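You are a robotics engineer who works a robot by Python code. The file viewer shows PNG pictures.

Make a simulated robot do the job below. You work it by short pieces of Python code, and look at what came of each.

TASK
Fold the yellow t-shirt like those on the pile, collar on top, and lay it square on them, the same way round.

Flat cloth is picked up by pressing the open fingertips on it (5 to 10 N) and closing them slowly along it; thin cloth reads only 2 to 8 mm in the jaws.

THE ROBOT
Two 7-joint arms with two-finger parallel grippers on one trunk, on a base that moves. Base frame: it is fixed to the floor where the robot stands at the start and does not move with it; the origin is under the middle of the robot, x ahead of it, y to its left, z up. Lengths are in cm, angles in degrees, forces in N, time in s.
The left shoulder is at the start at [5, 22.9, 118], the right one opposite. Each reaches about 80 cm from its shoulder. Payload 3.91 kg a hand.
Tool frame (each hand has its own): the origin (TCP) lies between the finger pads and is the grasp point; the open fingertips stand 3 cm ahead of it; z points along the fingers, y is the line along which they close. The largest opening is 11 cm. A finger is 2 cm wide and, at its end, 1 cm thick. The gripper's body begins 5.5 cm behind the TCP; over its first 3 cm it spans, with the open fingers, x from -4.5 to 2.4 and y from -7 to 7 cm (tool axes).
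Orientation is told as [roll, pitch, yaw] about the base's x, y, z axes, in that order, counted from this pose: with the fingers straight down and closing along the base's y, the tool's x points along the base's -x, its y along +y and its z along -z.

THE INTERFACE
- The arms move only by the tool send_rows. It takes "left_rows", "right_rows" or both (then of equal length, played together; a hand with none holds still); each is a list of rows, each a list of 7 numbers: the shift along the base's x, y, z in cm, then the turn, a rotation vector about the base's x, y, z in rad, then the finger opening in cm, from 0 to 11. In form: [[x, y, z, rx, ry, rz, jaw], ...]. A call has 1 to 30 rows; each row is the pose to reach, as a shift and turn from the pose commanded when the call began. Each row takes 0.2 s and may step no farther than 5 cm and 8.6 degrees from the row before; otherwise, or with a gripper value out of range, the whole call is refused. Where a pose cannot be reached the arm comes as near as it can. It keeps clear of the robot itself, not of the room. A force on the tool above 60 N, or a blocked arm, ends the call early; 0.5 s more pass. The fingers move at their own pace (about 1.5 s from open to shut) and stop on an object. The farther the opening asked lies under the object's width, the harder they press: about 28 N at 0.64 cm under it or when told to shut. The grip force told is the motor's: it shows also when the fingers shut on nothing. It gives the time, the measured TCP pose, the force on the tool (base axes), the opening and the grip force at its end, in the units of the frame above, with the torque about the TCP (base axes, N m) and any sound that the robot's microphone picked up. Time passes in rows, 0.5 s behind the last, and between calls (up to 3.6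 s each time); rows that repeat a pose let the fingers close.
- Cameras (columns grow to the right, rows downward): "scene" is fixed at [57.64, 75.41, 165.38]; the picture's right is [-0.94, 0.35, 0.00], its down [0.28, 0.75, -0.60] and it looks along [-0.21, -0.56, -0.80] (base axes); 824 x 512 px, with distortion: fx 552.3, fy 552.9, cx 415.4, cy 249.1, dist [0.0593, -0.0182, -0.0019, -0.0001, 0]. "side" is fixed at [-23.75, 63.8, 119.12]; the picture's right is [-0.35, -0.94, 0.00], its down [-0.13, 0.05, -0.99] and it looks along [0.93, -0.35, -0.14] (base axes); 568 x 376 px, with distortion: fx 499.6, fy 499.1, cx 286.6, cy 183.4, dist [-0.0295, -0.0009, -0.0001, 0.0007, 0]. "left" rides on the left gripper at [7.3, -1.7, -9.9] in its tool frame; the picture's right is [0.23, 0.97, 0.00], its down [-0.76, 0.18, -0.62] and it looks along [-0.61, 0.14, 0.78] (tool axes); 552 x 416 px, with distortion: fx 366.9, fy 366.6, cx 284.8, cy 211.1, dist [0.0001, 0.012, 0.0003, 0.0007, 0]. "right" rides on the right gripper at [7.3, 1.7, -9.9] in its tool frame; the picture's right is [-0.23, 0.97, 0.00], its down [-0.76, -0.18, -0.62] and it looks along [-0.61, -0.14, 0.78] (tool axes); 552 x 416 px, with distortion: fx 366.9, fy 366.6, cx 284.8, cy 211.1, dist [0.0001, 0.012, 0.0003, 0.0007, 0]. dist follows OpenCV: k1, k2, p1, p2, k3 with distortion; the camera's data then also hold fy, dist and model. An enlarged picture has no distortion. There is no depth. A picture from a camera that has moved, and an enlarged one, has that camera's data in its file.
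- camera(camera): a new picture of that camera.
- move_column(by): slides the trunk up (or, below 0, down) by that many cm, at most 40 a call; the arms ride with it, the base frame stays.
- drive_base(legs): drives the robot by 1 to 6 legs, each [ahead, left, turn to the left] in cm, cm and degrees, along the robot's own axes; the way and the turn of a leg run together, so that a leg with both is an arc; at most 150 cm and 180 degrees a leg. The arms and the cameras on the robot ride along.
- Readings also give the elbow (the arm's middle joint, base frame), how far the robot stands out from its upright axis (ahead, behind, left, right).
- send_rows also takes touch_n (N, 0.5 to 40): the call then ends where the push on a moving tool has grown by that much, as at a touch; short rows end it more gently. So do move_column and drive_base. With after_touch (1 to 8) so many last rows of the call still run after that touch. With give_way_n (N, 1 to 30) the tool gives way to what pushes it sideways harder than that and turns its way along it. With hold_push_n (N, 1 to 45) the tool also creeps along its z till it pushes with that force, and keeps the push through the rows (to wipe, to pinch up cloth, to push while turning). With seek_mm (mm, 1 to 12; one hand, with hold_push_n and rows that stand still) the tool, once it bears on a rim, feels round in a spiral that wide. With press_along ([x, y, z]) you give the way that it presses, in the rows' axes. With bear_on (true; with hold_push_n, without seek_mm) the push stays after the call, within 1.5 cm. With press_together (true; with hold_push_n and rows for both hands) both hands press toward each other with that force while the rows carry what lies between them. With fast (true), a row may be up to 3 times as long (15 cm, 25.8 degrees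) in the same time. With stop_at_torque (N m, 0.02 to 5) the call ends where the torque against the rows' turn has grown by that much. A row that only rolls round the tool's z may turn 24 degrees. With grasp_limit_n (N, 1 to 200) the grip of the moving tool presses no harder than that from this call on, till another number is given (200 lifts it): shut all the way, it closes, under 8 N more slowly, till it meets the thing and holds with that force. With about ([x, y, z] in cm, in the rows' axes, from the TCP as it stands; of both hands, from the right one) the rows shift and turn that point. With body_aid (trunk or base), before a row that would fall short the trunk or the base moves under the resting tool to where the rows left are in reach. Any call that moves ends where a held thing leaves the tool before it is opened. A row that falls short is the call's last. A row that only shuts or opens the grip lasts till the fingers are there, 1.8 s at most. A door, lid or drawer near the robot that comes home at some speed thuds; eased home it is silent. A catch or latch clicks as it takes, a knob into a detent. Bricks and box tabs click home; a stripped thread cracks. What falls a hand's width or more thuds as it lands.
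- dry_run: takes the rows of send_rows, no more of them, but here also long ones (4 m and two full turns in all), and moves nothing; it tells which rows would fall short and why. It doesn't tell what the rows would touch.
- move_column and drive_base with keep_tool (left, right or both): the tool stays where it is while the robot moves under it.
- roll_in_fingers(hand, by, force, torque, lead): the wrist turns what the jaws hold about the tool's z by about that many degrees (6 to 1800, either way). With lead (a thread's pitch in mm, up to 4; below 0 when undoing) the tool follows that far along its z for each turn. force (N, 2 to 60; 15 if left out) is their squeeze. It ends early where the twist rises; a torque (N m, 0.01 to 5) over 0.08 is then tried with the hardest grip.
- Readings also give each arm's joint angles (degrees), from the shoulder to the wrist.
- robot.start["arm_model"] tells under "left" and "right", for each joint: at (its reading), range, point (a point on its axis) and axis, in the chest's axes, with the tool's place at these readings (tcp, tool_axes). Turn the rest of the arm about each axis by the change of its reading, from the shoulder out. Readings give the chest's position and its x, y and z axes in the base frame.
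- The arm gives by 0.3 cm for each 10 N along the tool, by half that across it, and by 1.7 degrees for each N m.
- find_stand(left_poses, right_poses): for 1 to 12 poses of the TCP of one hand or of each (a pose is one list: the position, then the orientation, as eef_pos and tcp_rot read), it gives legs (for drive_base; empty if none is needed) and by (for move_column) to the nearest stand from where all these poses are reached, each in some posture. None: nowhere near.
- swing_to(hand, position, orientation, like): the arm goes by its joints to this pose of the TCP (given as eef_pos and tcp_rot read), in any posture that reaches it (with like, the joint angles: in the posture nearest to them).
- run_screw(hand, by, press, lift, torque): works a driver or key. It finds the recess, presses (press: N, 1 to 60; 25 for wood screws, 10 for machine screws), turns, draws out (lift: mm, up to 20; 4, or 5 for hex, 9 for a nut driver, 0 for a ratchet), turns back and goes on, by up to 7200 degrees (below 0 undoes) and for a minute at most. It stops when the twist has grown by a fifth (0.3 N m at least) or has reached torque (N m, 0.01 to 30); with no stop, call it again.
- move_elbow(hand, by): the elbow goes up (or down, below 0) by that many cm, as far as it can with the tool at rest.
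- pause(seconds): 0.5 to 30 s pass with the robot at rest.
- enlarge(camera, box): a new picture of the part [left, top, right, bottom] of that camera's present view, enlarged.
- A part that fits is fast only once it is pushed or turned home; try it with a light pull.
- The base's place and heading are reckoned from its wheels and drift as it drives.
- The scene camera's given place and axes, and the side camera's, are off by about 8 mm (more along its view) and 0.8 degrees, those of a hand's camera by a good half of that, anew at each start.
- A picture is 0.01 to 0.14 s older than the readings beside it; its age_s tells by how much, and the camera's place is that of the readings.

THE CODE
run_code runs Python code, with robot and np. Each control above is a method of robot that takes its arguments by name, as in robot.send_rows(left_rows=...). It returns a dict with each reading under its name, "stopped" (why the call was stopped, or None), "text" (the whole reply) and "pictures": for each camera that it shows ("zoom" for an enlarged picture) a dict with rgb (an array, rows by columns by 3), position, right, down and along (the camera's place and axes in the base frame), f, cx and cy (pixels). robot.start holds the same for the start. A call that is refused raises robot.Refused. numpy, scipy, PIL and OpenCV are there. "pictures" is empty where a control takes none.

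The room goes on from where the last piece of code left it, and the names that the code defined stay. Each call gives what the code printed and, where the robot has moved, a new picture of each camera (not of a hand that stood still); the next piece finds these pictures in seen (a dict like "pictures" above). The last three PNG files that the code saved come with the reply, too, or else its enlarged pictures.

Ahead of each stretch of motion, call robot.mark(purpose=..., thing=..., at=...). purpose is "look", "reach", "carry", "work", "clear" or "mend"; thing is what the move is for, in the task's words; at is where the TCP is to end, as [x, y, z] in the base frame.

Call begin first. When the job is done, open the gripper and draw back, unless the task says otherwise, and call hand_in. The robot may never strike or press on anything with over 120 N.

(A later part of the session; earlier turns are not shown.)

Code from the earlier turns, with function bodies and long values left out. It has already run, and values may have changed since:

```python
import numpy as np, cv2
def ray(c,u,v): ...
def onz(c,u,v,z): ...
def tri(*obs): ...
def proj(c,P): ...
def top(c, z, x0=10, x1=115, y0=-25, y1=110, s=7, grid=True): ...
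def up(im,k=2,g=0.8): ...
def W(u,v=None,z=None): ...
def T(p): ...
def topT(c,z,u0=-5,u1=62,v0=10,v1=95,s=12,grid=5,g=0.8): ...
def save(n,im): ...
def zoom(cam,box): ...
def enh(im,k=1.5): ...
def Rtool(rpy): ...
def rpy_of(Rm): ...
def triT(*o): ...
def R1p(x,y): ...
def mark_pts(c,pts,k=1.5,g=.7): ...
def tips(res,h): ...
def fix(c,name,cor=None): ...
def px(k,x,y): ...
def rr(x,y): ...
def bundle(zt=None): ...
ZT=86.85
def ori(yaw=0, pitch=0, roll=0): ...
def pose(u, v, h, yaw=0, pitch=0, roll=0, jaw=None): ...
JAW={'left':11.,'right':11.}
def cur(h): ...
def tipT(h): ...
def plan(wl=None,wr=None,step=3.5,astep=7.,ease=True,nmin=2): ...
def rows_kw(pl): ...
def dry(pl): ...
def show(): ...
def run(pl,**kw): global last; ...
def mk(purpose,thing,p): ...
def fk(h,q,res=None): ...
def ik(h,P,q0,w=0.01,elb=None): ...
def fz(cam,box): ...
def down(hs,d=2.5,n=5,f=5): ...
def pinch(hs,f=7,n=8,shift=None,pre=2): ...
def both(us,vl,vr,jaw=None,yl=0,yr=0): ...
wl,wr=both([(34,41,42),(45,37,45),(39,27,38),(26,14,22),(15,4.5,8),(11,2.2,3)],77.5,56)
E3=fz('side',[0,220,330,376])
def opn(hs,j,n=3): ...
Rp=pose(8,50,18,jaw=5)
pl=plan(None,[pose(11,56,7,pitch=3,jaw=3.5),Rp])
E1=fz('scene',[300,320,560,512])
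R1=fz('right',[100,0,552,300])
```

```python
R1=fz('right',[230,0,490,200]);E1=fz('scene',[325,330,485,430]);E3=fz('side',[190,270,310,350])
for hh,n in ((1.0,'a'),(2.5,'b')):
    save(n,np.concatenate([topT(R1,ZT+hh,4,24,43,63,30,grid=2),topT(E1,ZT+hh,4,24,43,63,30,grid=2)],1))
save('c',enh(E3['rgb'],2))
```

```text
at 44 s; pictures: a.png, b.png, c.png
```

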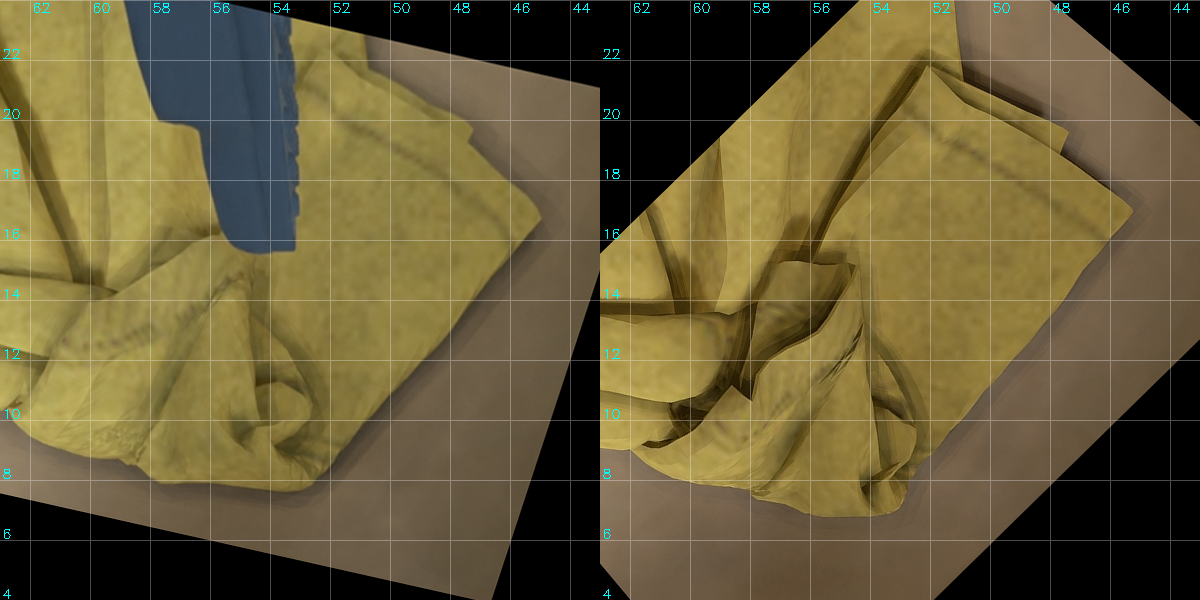

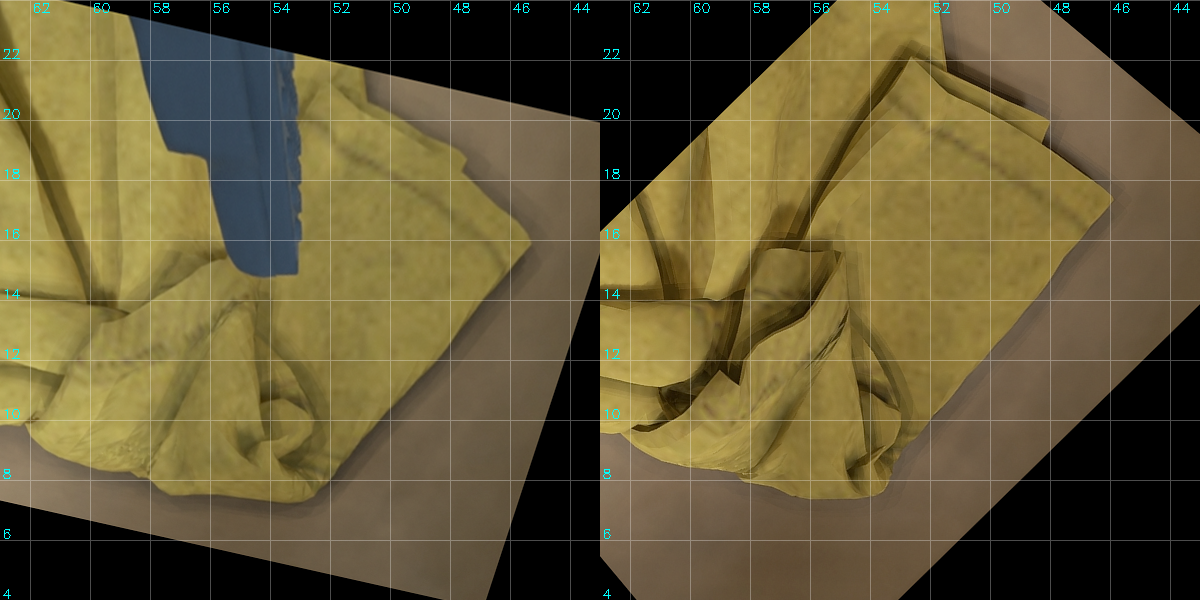

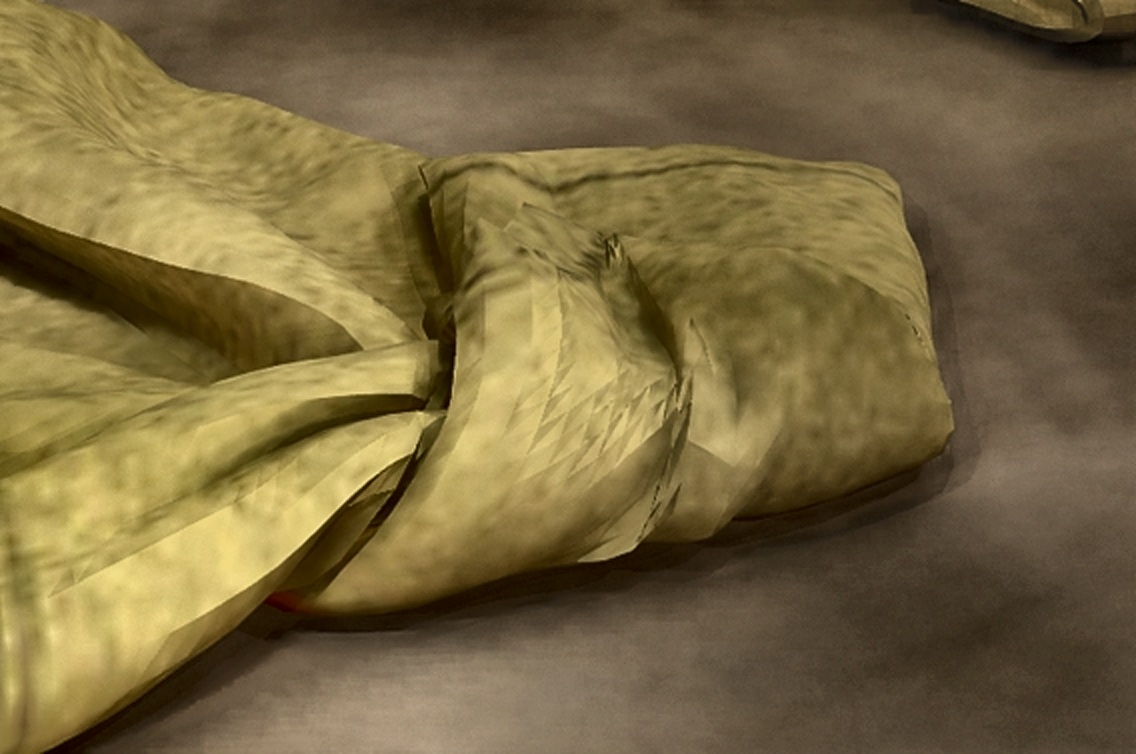

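```python
Rg=pose(12.5,49.7,1.8,yaw=-42,jaw=4)
mk('reach','yellow t-shirt right shoulder',Rg)
pl=plan(None,[pose(12.3,49.7,6,yaw=-38,jaw=4),Rg]);run(pl)
down(['right'],d=1.8,n=4,f=4)
mk('work','yellow t-shirt: pinch right shoulder',cur('right'))
pinch(['right'],n=6)
```

```text
["right joints allow a turn about the tool's z of: [230.0, -110.0]"]
["right joints allow a turn about the tool's z of: [230.0, -110.0]", "stopped in row 4 (right hand): the force on the tool changed by as much as was asked; the commanded pose now lies on the row's line, as far along as the tool got"]
left tip [10.93 77.67  2.26] open 0.23 F [0.7 0.  0.2] grip 28.7 q [88.5, 51.2, -103.1, 127.6, -102.3, 78.7, -102.3] elbow [  2. 106. 117.]
right tip [12.67 49.73  0.76] open 4.04 F [-0.5 -0.4  2.2] grip 0.1 q [86.2, 35.1, -102.6, 116.7, -99.3, 78.2, -55.0] elbow [  7.  21. 116.]
stopped stopped in row 4 (right hand): the force on the tool changed by as much as was asked; the commanded pose now lies on the row's line, as far along as the tool got t 48.1 chest [-24.3  59.9 118. ]
["right joints allow a turn about the tool's z of: [230.0, -110.0]"]
left tip [10.92 77.68  2.27] open 0.23 F [-0.9 -0.3 -0.3] grip 28.2 q [88.5, 51.2, -103.1, 127.6, -102.3, 78.7, -102.3] elbow [  2. 106. 117.]
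right tip [12.73 49.83  0.55] open 0.47 F [ 0.4 -0.4  6.9] grip 5.0 q [86.2, 34.7, -102.6, 116.4, -99.4, 78.4, -54.9] elbow [  7.  21. 116.]
stopped None t 55.6 chest [-24.3  59.9 118. ]
at 56 s; pictures: scene, right, side
```

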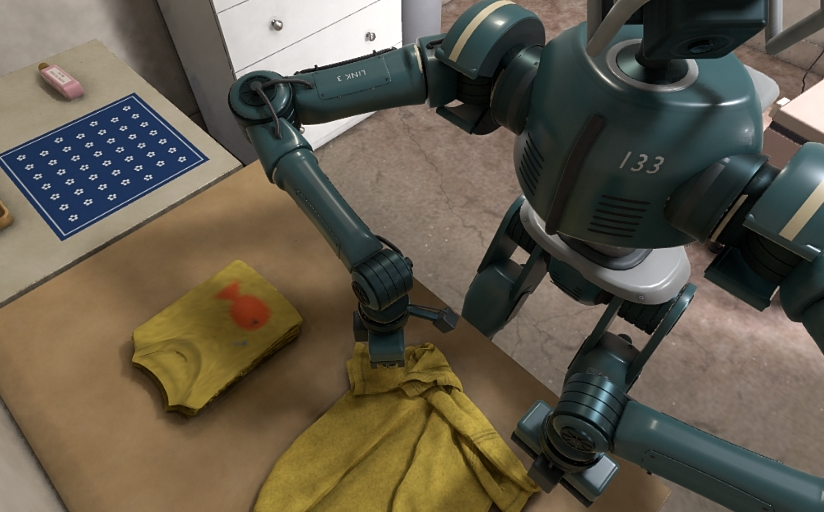

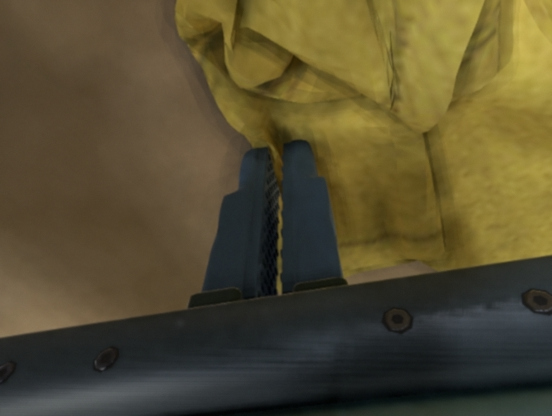

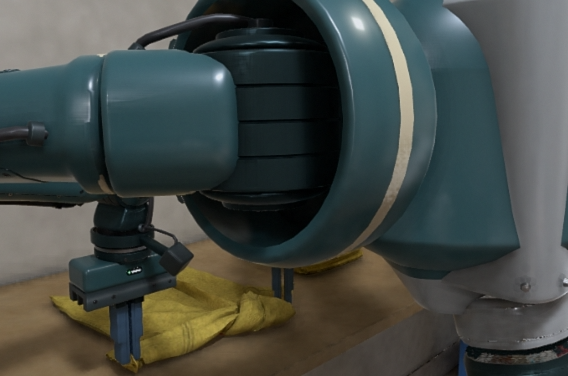

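```python
wl=[pose(11,78,4,pitch=3),pose(10.5,80.5,7,pitch=3)];wr=[pose(12,48.5,4,yaw=-48),pose(9.5,43.5,7,yaw=-70)]
mk('work','yellow t-shirt: spread the shoulders',wr[-1])
pl=plan(wl,wr,step=1.5);run(pl);show()
E1=fz('scene',[300,300,600,512]);save('a',enh(E1['rgb']))
```

```text
["left joints allow a turn about the tool's z of: [60.0, -280.0]", "right joints allow a turn about the tool's z of: [200.0, -140.0]"]
left tip [10.45 80.33  7.  ] open 0.23 F [ 0.6 -0.4  0.3] grip 28.0 q [93.9, 58.3, -99.1, 130.9, -94.9, 83.5, -107.5] elbow [ -1. 108. 119.]
right tip [ 9.4  43.35  6.77] open 0.27 F [ 0.8 -0.  -0.4] grip 28.1 q [91.9, 50.8, -97.5, 129.8, -92.7, 84.2, -30.5] elbow [  2.  14. 118.]
stopped None t 57.6 chest [-24.3  59.9 118. ]
at 58 s; pictures: scene, right, left, side, a.png
```

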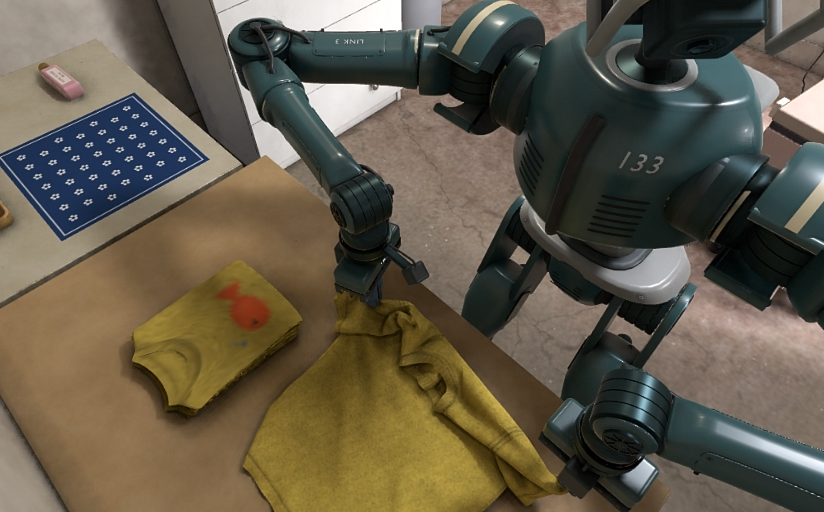

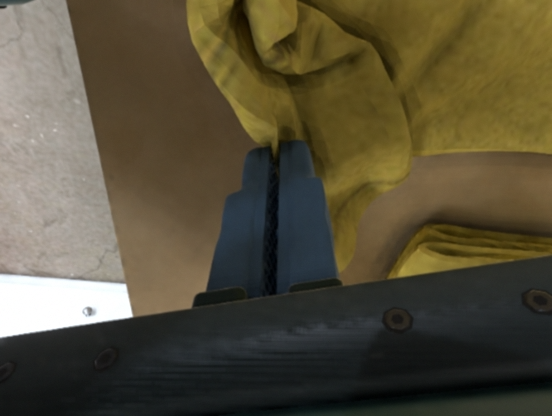

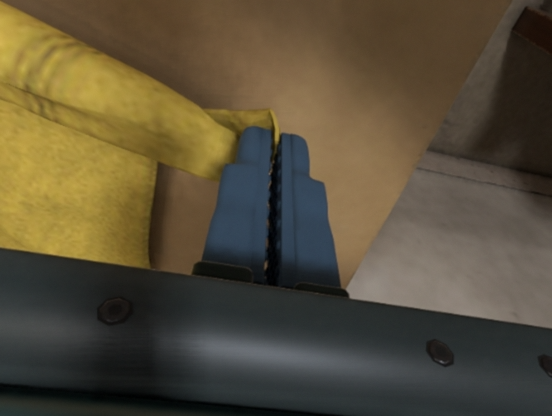

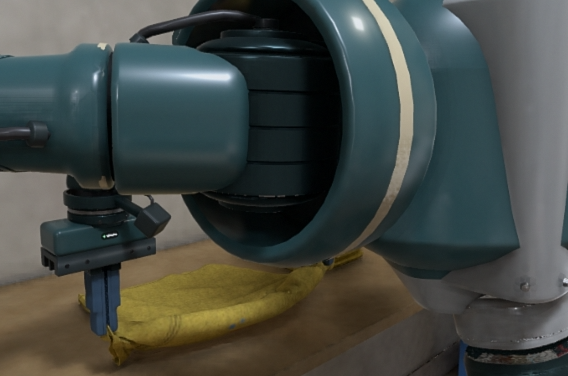

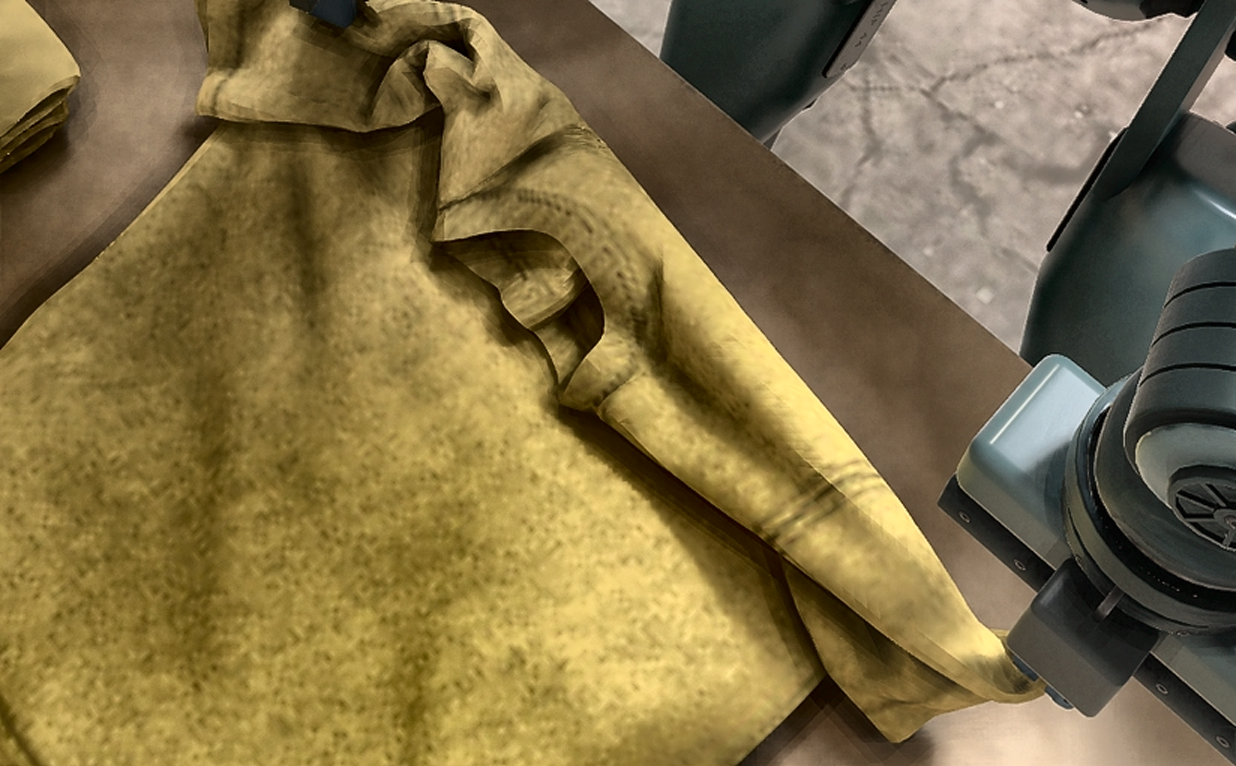

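```python
wl=[pose(10.5,81.3,2,pitch=3)];wr=[pose(9.5,44.3,1.8,yaw=-70)]
mk('work','yellow t-shirt: set the sleeves down',wr[-1])
run(plan(wl,wr,step=2))
wl=[pose(10,81.5,6,yaw=0,jaw=3.5),pose(8,76,19,yaw=25,jaw=4)];wr=[pose(9.2,44,6,yaw=-70,jaw=3.5),pose(8,47,19,yaw=-45,jaw=4)]
mk('clear','yellow t-shirt sleeves',wr[-1])
opn(['left','right'],2.5,2)
run(plan(wl,wr));show()
E1=fz('scene',[300,290,600,512]);save('a',enh(E1['rgb']))
save('b',topT(fz('scene',[220,280,600,512]),ZT+1.5,0,45,38,88,22))
E3=fz('side',[60,240,340,376]);save('c',enh(E3['rgb'],2))
```

```text
["left joints allow a turn about the tool's z of: [60.0, -280.0]", "right joints allow a turn about the tool's z of: [200.0, -140.0]"]
["left joints allow a turn about the tool's z of: [60.0, -280.0]", "right joints allow a turn about the tool's z of: [200.0, -140.0]"]
["left joints allow a turn about the tool's z of: [100.0, -270.0]", "right joints allow a turn about the tool's z of: [250.0, -120.0]"]
left tip [ 7.93 75.96 19.02] open 4.03 F [-0.8  0.  -0.1] grip 0.1 q [109.7, 49.3, -89.7, 129.1, -70.2, 93.6, -74.4] elbow [  1. 105. 125.]
right tip [ 7.85 46.8  19.06] open 4.01 F [ 0.5 -0.7 -0.5] grip 0.0 q [106.2, 42.7, -85.5, 127.3, -71.0, 95.4, -49.0] elbow [  4.  17. 125.]
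stopped None t 62.2 chest [-24.3  59.8 117.8]
at 62 s; pictures: scene, right, left, side, a.png, b.png, c.png
```

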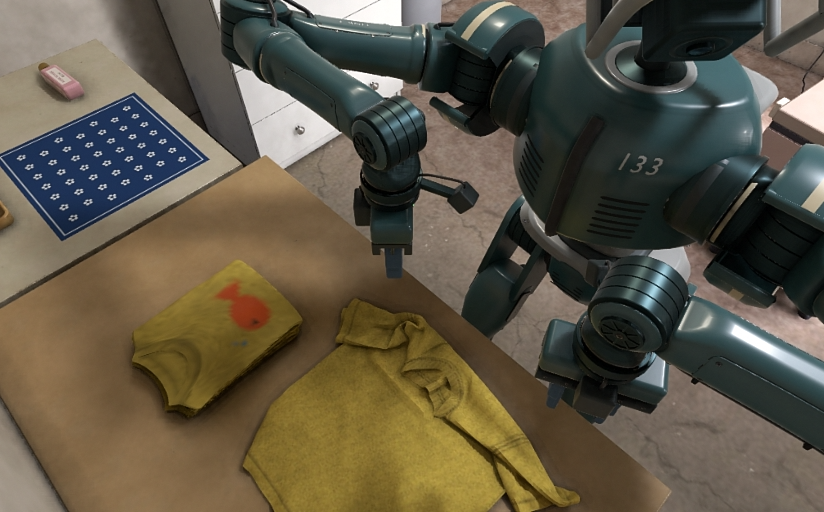

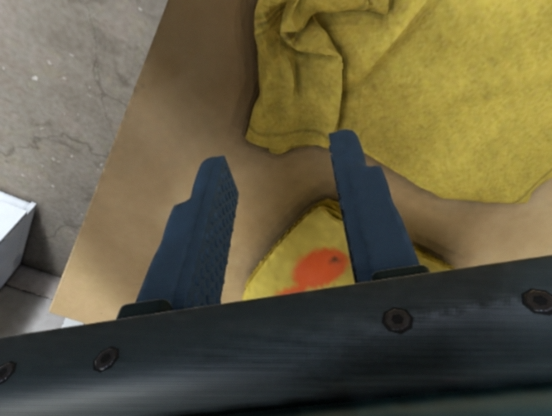

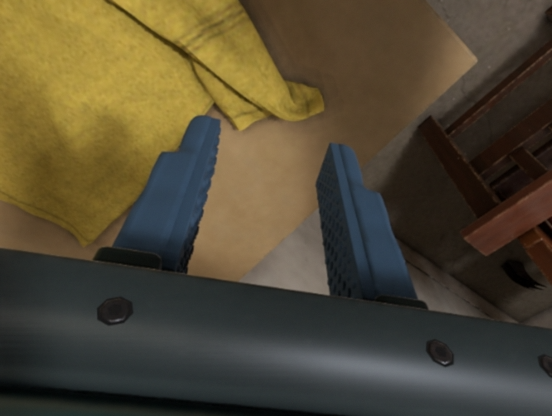

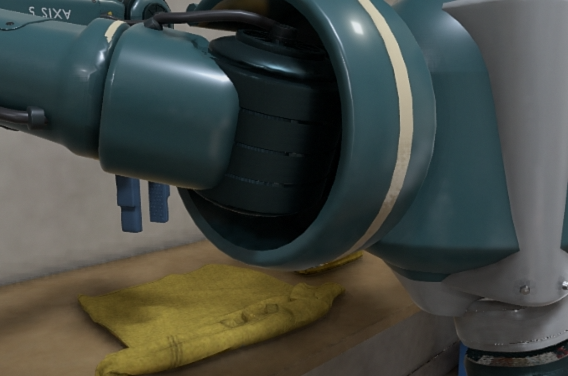

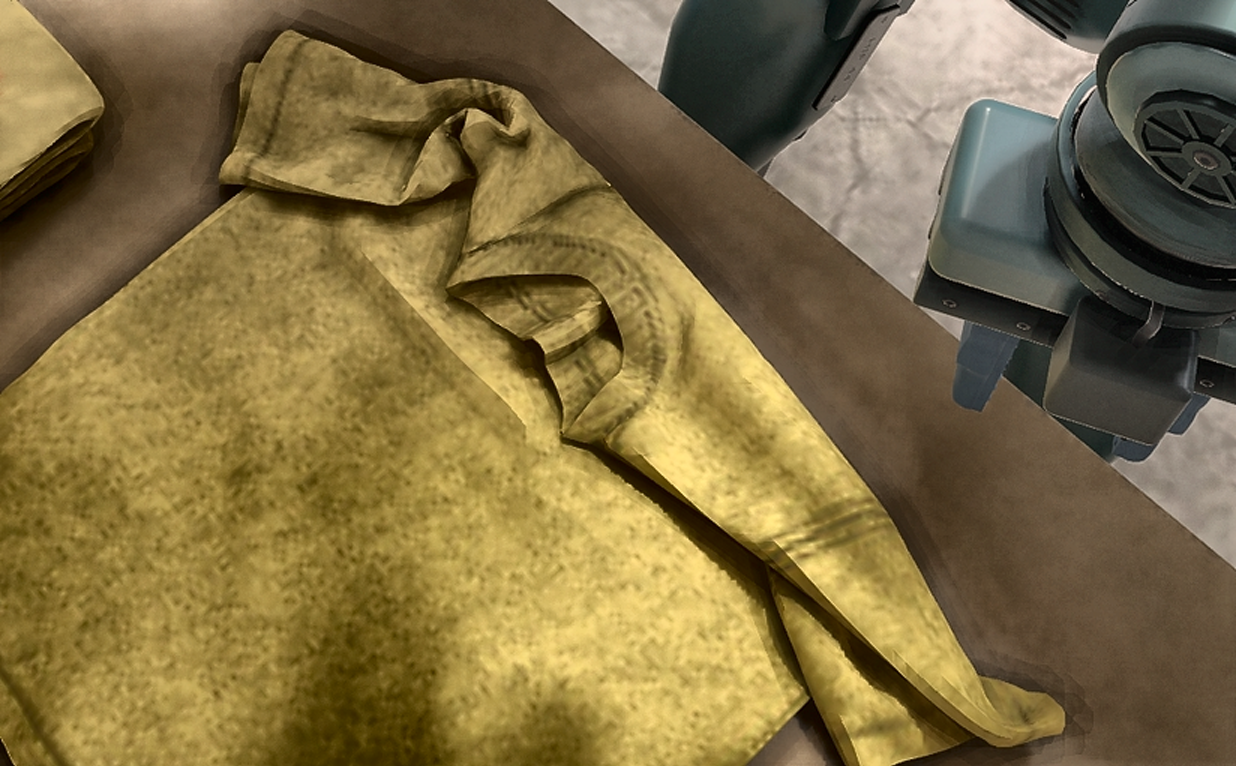

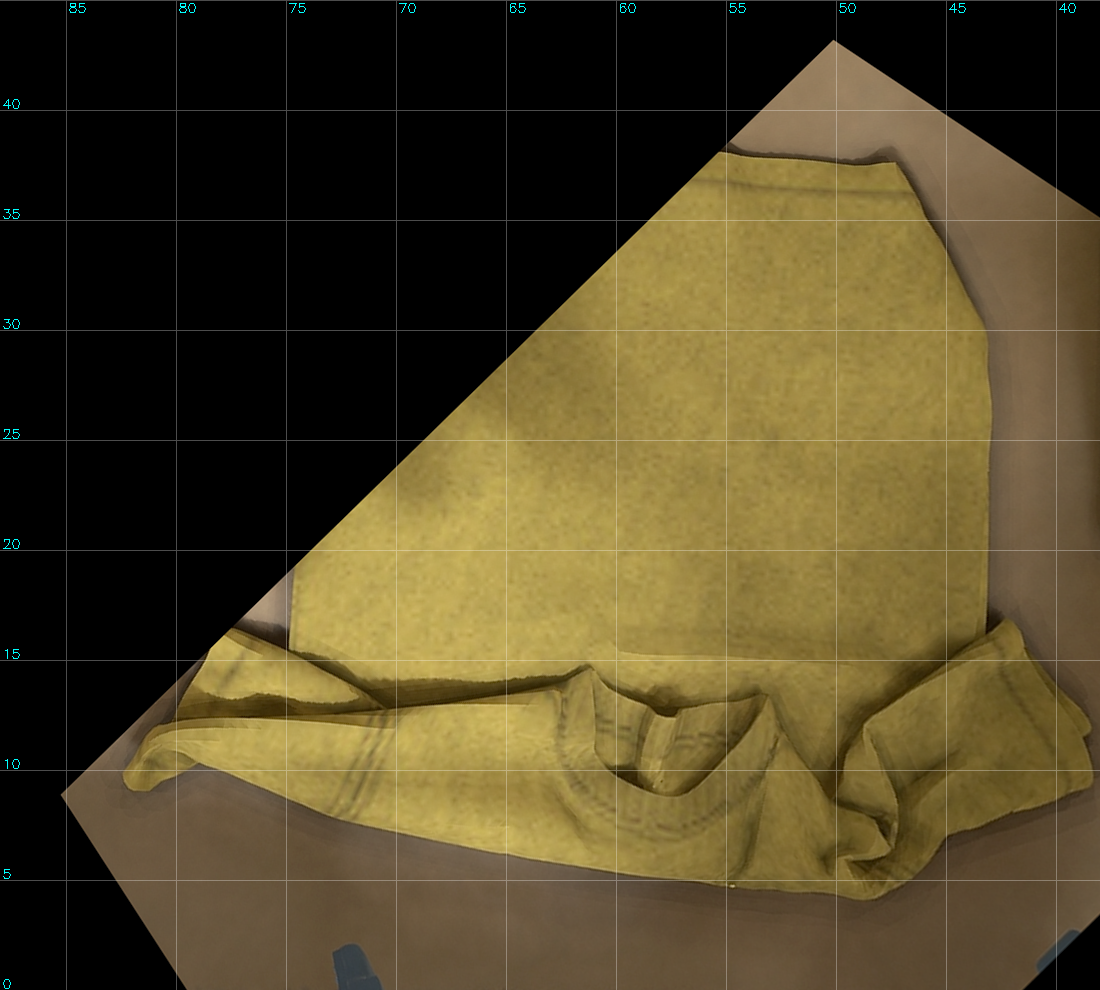

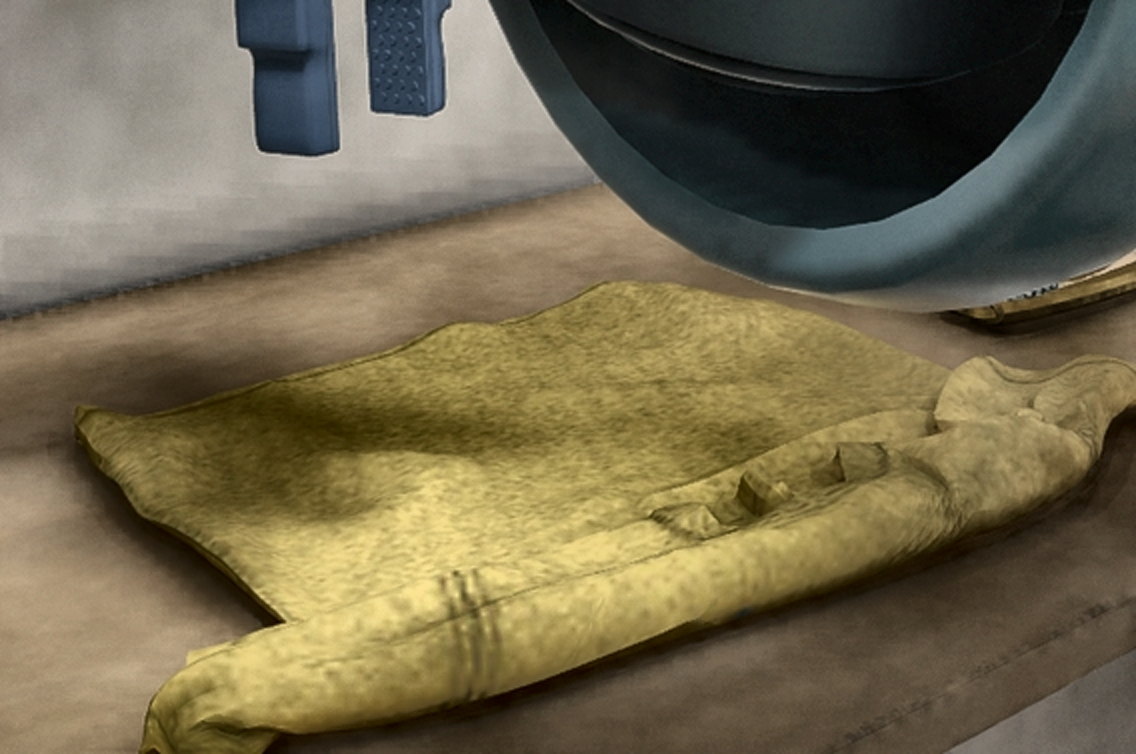

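```python
bundle(87.25);ZT=87.25
R1=fz('right',[235,0,425,160]);E1=fz('scene',[335,290,475,425]);L1=fz('left',[70,0,340,160]);E2=fz('scene',[420,380,590,512]);E3=fz('side',[200,270,350,360]);E4=fz('side',[90,305,230,376])
save('a',np.concatenate([enh(R1['rgb'][::-1,::-1],1.5),enh(L1['rgb'][::-1,::-1],1.5)],0));save('b',enh(E1['rgb'],1.7))
hh=1.8
save('c',np.concatenate([np.concatenate([topT(R1,ZT+hh,2,20,38,60,28,grid=2),topT(E1,ZT+hh,2,20,38,60,28,grid=2)],1),np.concatenate([topT(L1,ZT+hh,2,20,60,82,28,grid=2),topT(E2,ZT+hh,2,20,60,82,28,grid=2)],1)],0))
```

```text
cost 11.990558112683017 max 1.3 table [ 8.7245e+01 -1.0000e-02 -1.3400e+00  5.5783e+01 -8.5400e-01  9.0208e+01]
scene [-0.22  0.06 -0.83  0.38  0.51  0.19]
side [-0.35  0.43 -0.38 -0.38 -0.38  0.11]
left [ 0.57  0.14  0.75 -0.07 -0.11  0.19]
right [-0.1  -0.33  0.05 -0.01  0.43 -0.11]
at 62 s; pictures: a.png, b.png, c.png
```

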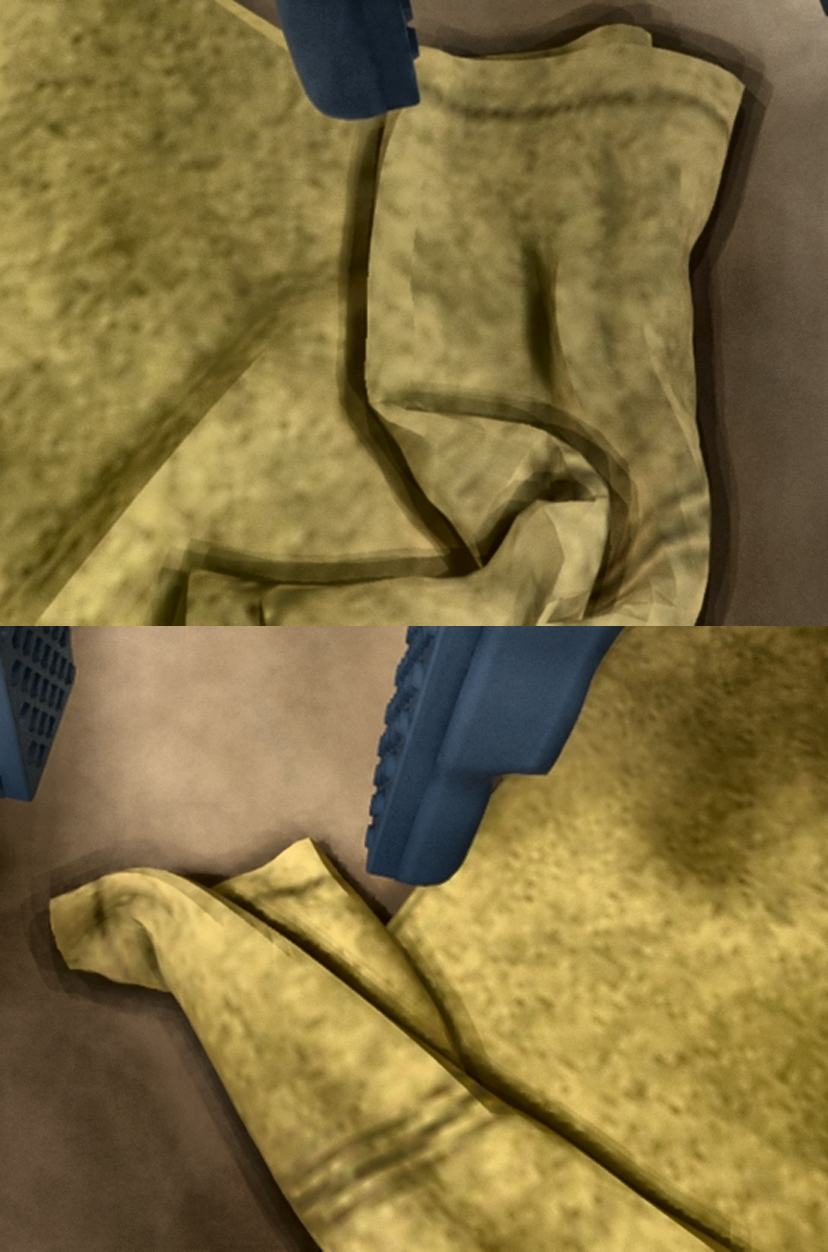

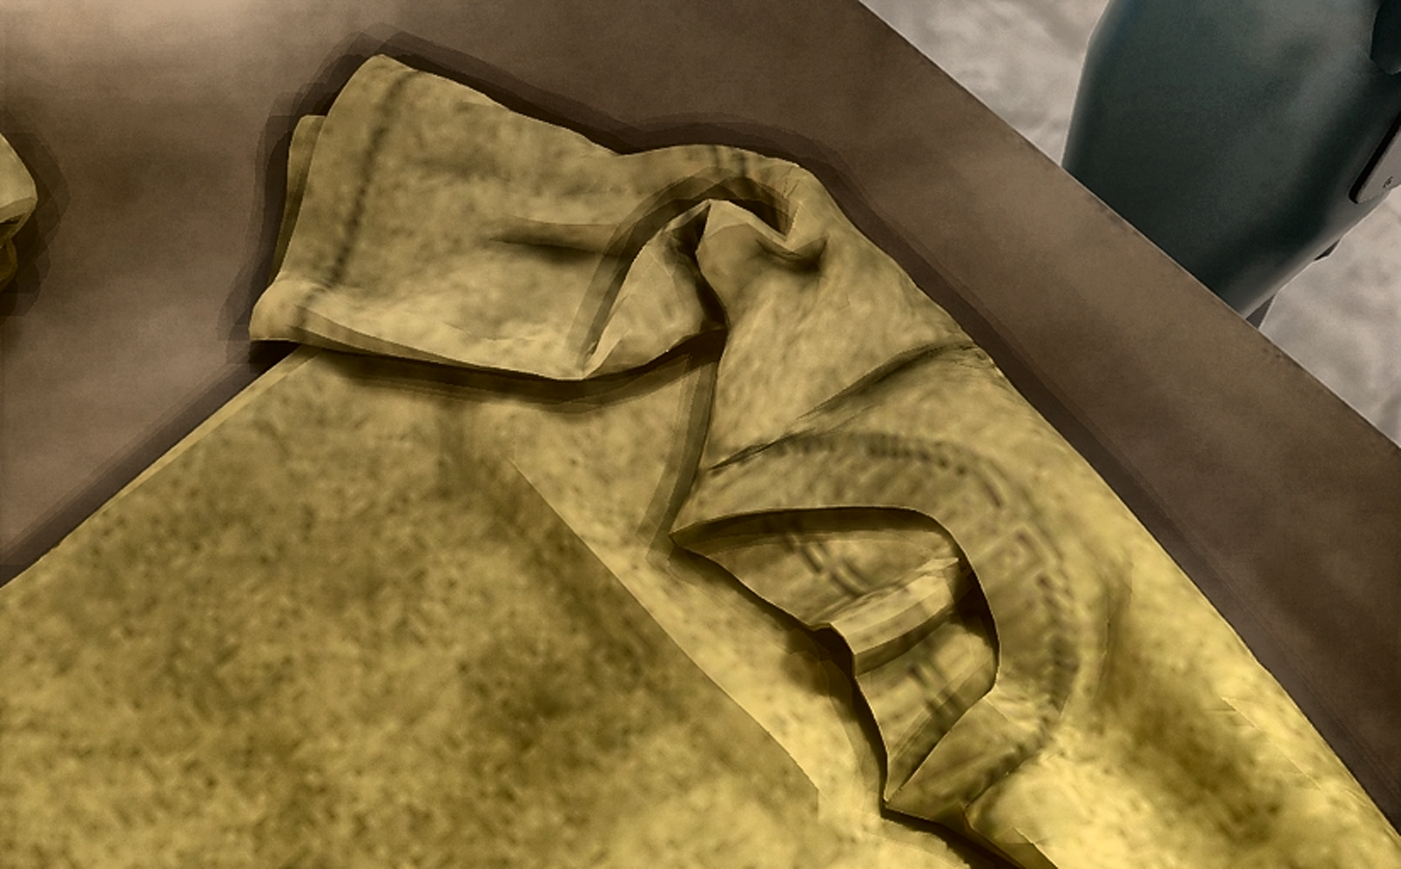

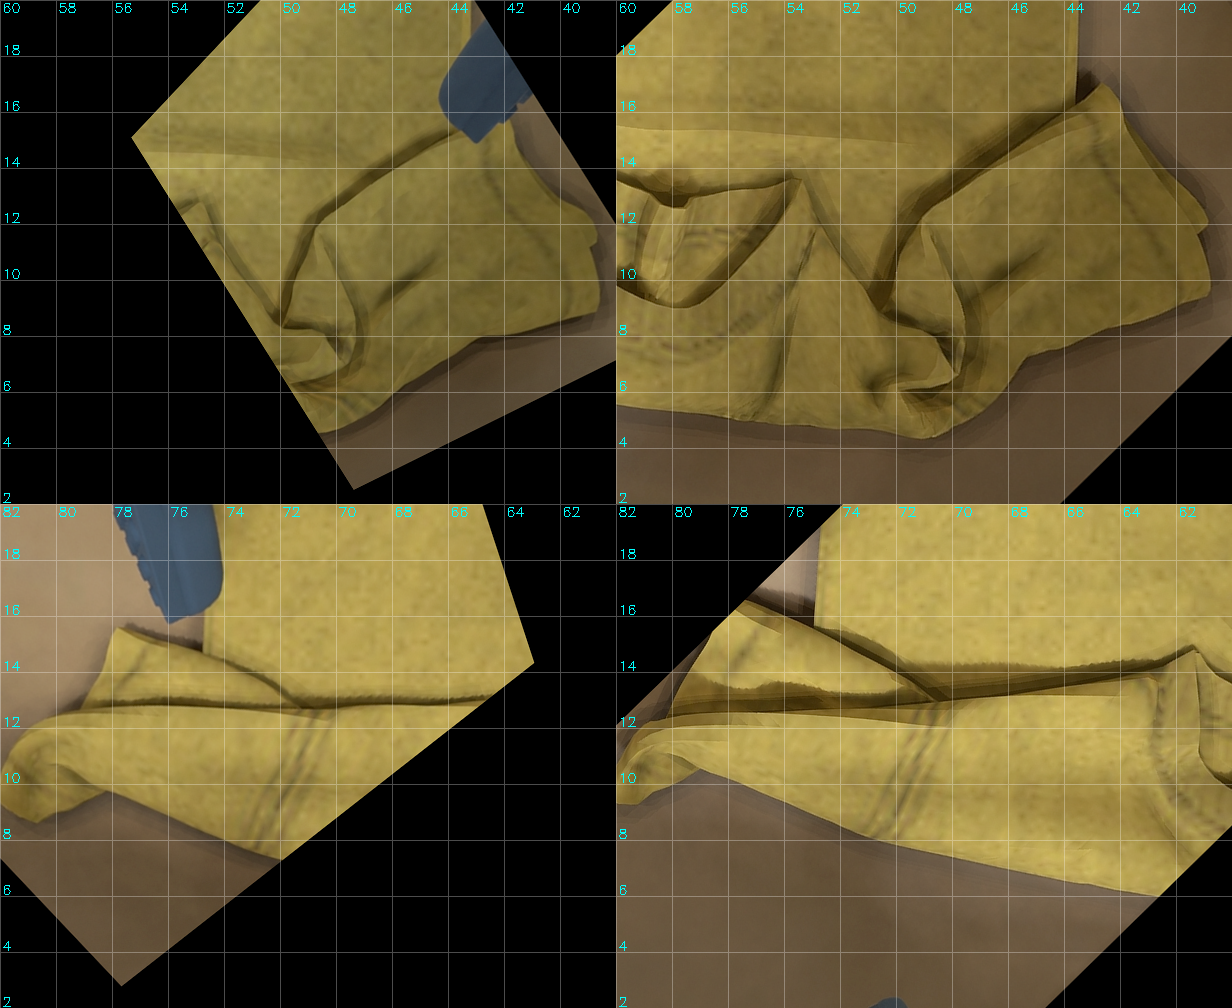

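```python
wl=[pose(11.7,69.6,7,yaw=90,pitch=-3,jaw=3.4),pose(11.9,69.15,1.5,yaw=97,pitch=-3,jaw=3.4)]
wr=[pose(11.8,47.05,7,yaw=-53,pitch=-2.5,roll=-1.7,jaw=3.4),pose(12,47.05,1.5,yaw=-54.4,pitch=-2.5,roll=-1.7,jaw=3.4)]
pl=plan(wl,wr,step=3);dry(pl)
mk('reach','yellow t-shirt shoulders',wl[-1])
run(pl);show()
save('a',enh(fz('left',[130,0,430,226])['rgb'][::-1,::-1],1.6));save('b',enh(fz('right',[130,0,430,226])['rgb'][::-1,::-1],1.6))
```

```text
14 rows: every row is in reach
["left joints allow a turn about the tool's z of: [170.0, -170.0]", "right joints allow a turn about the tool's z of: [220.0, -120.0]"]
left tip [11.9  69.05  1.49] open 3.37 F [ 0.7  0.1 -0.2] grip 0.0 q [94.0, 31.9, -108.3, 115.8, -91.0, 74.0, 0.1] elbow [  8.  98. 119.]
right tip [12.2  47.28  1.56] open 3.41 F [ 0.1 -0.4 -0.4] grip 0.0 q [87.9, 39.0, -101.5, 118.3, -95.4, 81.4, -45.8] elbow [  6.  19. 117.]
stopped None t 65.5 chest [-24.3  59.9 117.8]
at 66 s; pictures: scene, right, left, side, a.png, b.png
```

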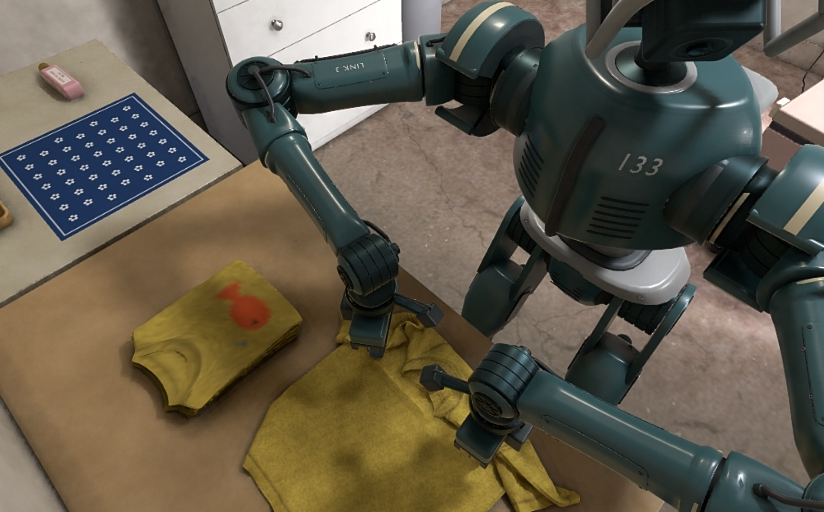

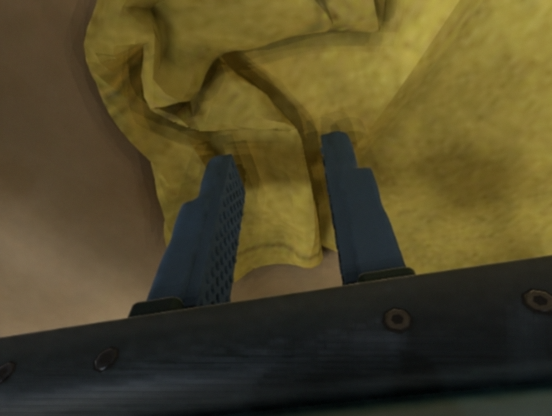

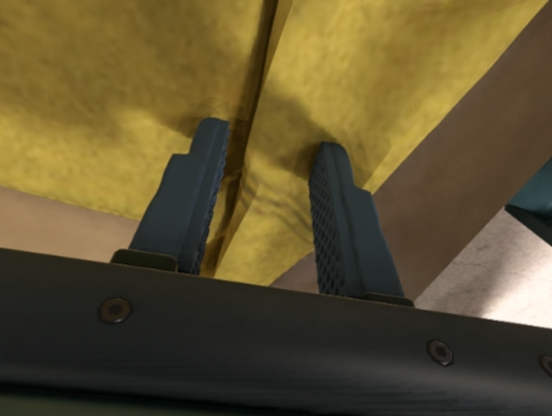

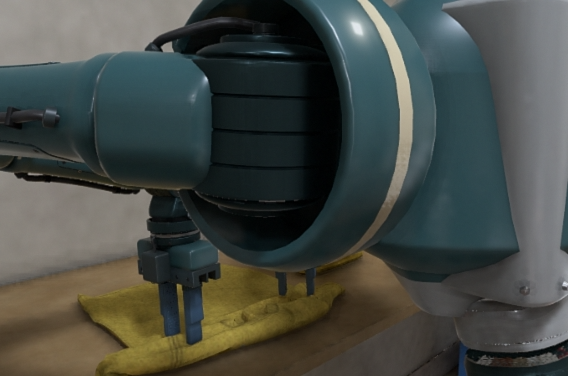

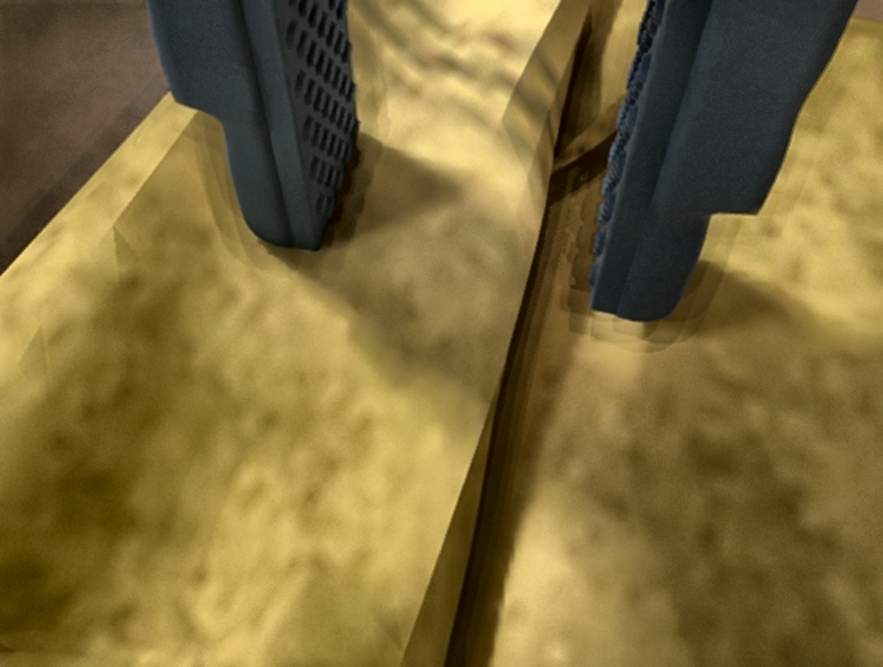

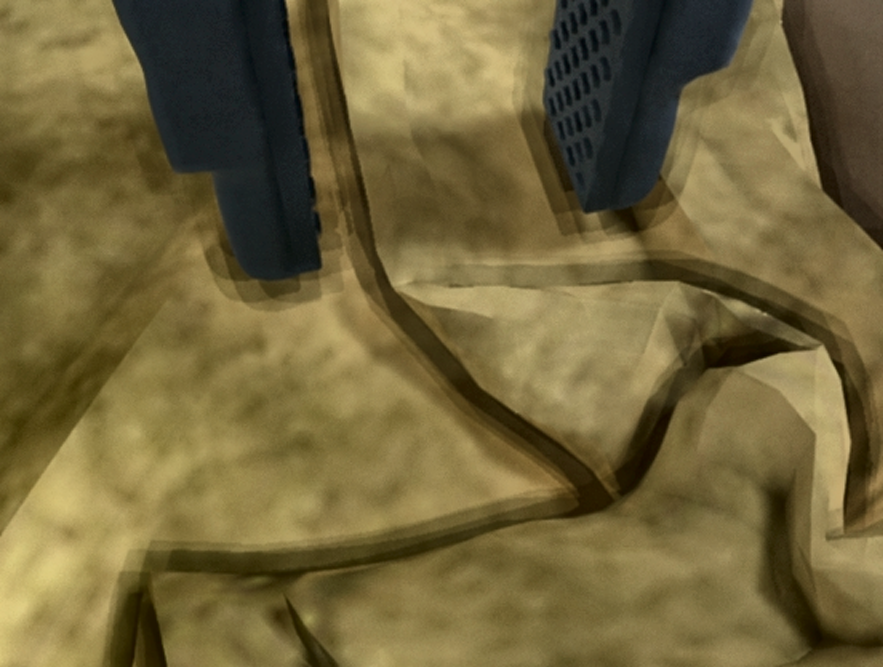

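```python
mk('work','yellow t-shirt: pinch the shoulders',cur('left'))
down(['left','right'],d=1.2,n=3,f=3)
pinch(['left','right'],f=5,n=6,shift={'left':(1.35,.16,0),'right':(1.05,.75,0)},pre=3)
save('a',enh(fz('left',[130,0,430,226])['rgb'][::-1,::-1],1.6));save('b',enh(fz('right',[130,0,430,226])['rgb'][::-1,::-1],1.6))
```

```text
["left joints allow a turn about the tool's z of: [170.0, -170.0]", "right joints allow a turn about the tool's z of: [220.0, -120.0]"]
left tip [11.92 69.06  0.18] open 3.37 F [ 0.  -0.4  2.2] grip 0.0 q [92.4, 31.4, -109.9, 115.0, -93.2, 72.2, 0.2] elbow [  8.  97. 119.]
right tip [12.13 47.11  0.34] open 3.41 F [-0.2 -0.8  0.8] grip 0.0 q [85.9, 38.6, -102.8, 117.3, -97.8, 79.8, -45.9] elbow [  6.  19. 116.]
stopped None t 66.9 chest [-24.2  59.9 118.4]
["left joints allow a turn about the tool's z of: [170.0, -170.0]", "right joints allow a turn about the tool's z of: [220.0, -120.0]"]
left tip [13.08 69.26  0.14] open 0.56 F [-1.9 -0.1  5.8] grip 3.6 q [92.1, 31.1, -109.5, 112.0, -91.8, 72.7, -2.8] elbow [  8.  97. 119.]
right tip [13.01 47.85  0.15] open 0.48 F [-1.6 -0.1  4.5] grip 5.8 q [85.6, 36.8, -102.4, 114.6, -97.4, 79.8, -46.8] elbow [  7.  20. 116.]
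stopped None t 69.2 chest [-24.3  59.8 118.4]
at 69 s; pictures: scene, right, left, side, a.png, b.png
```

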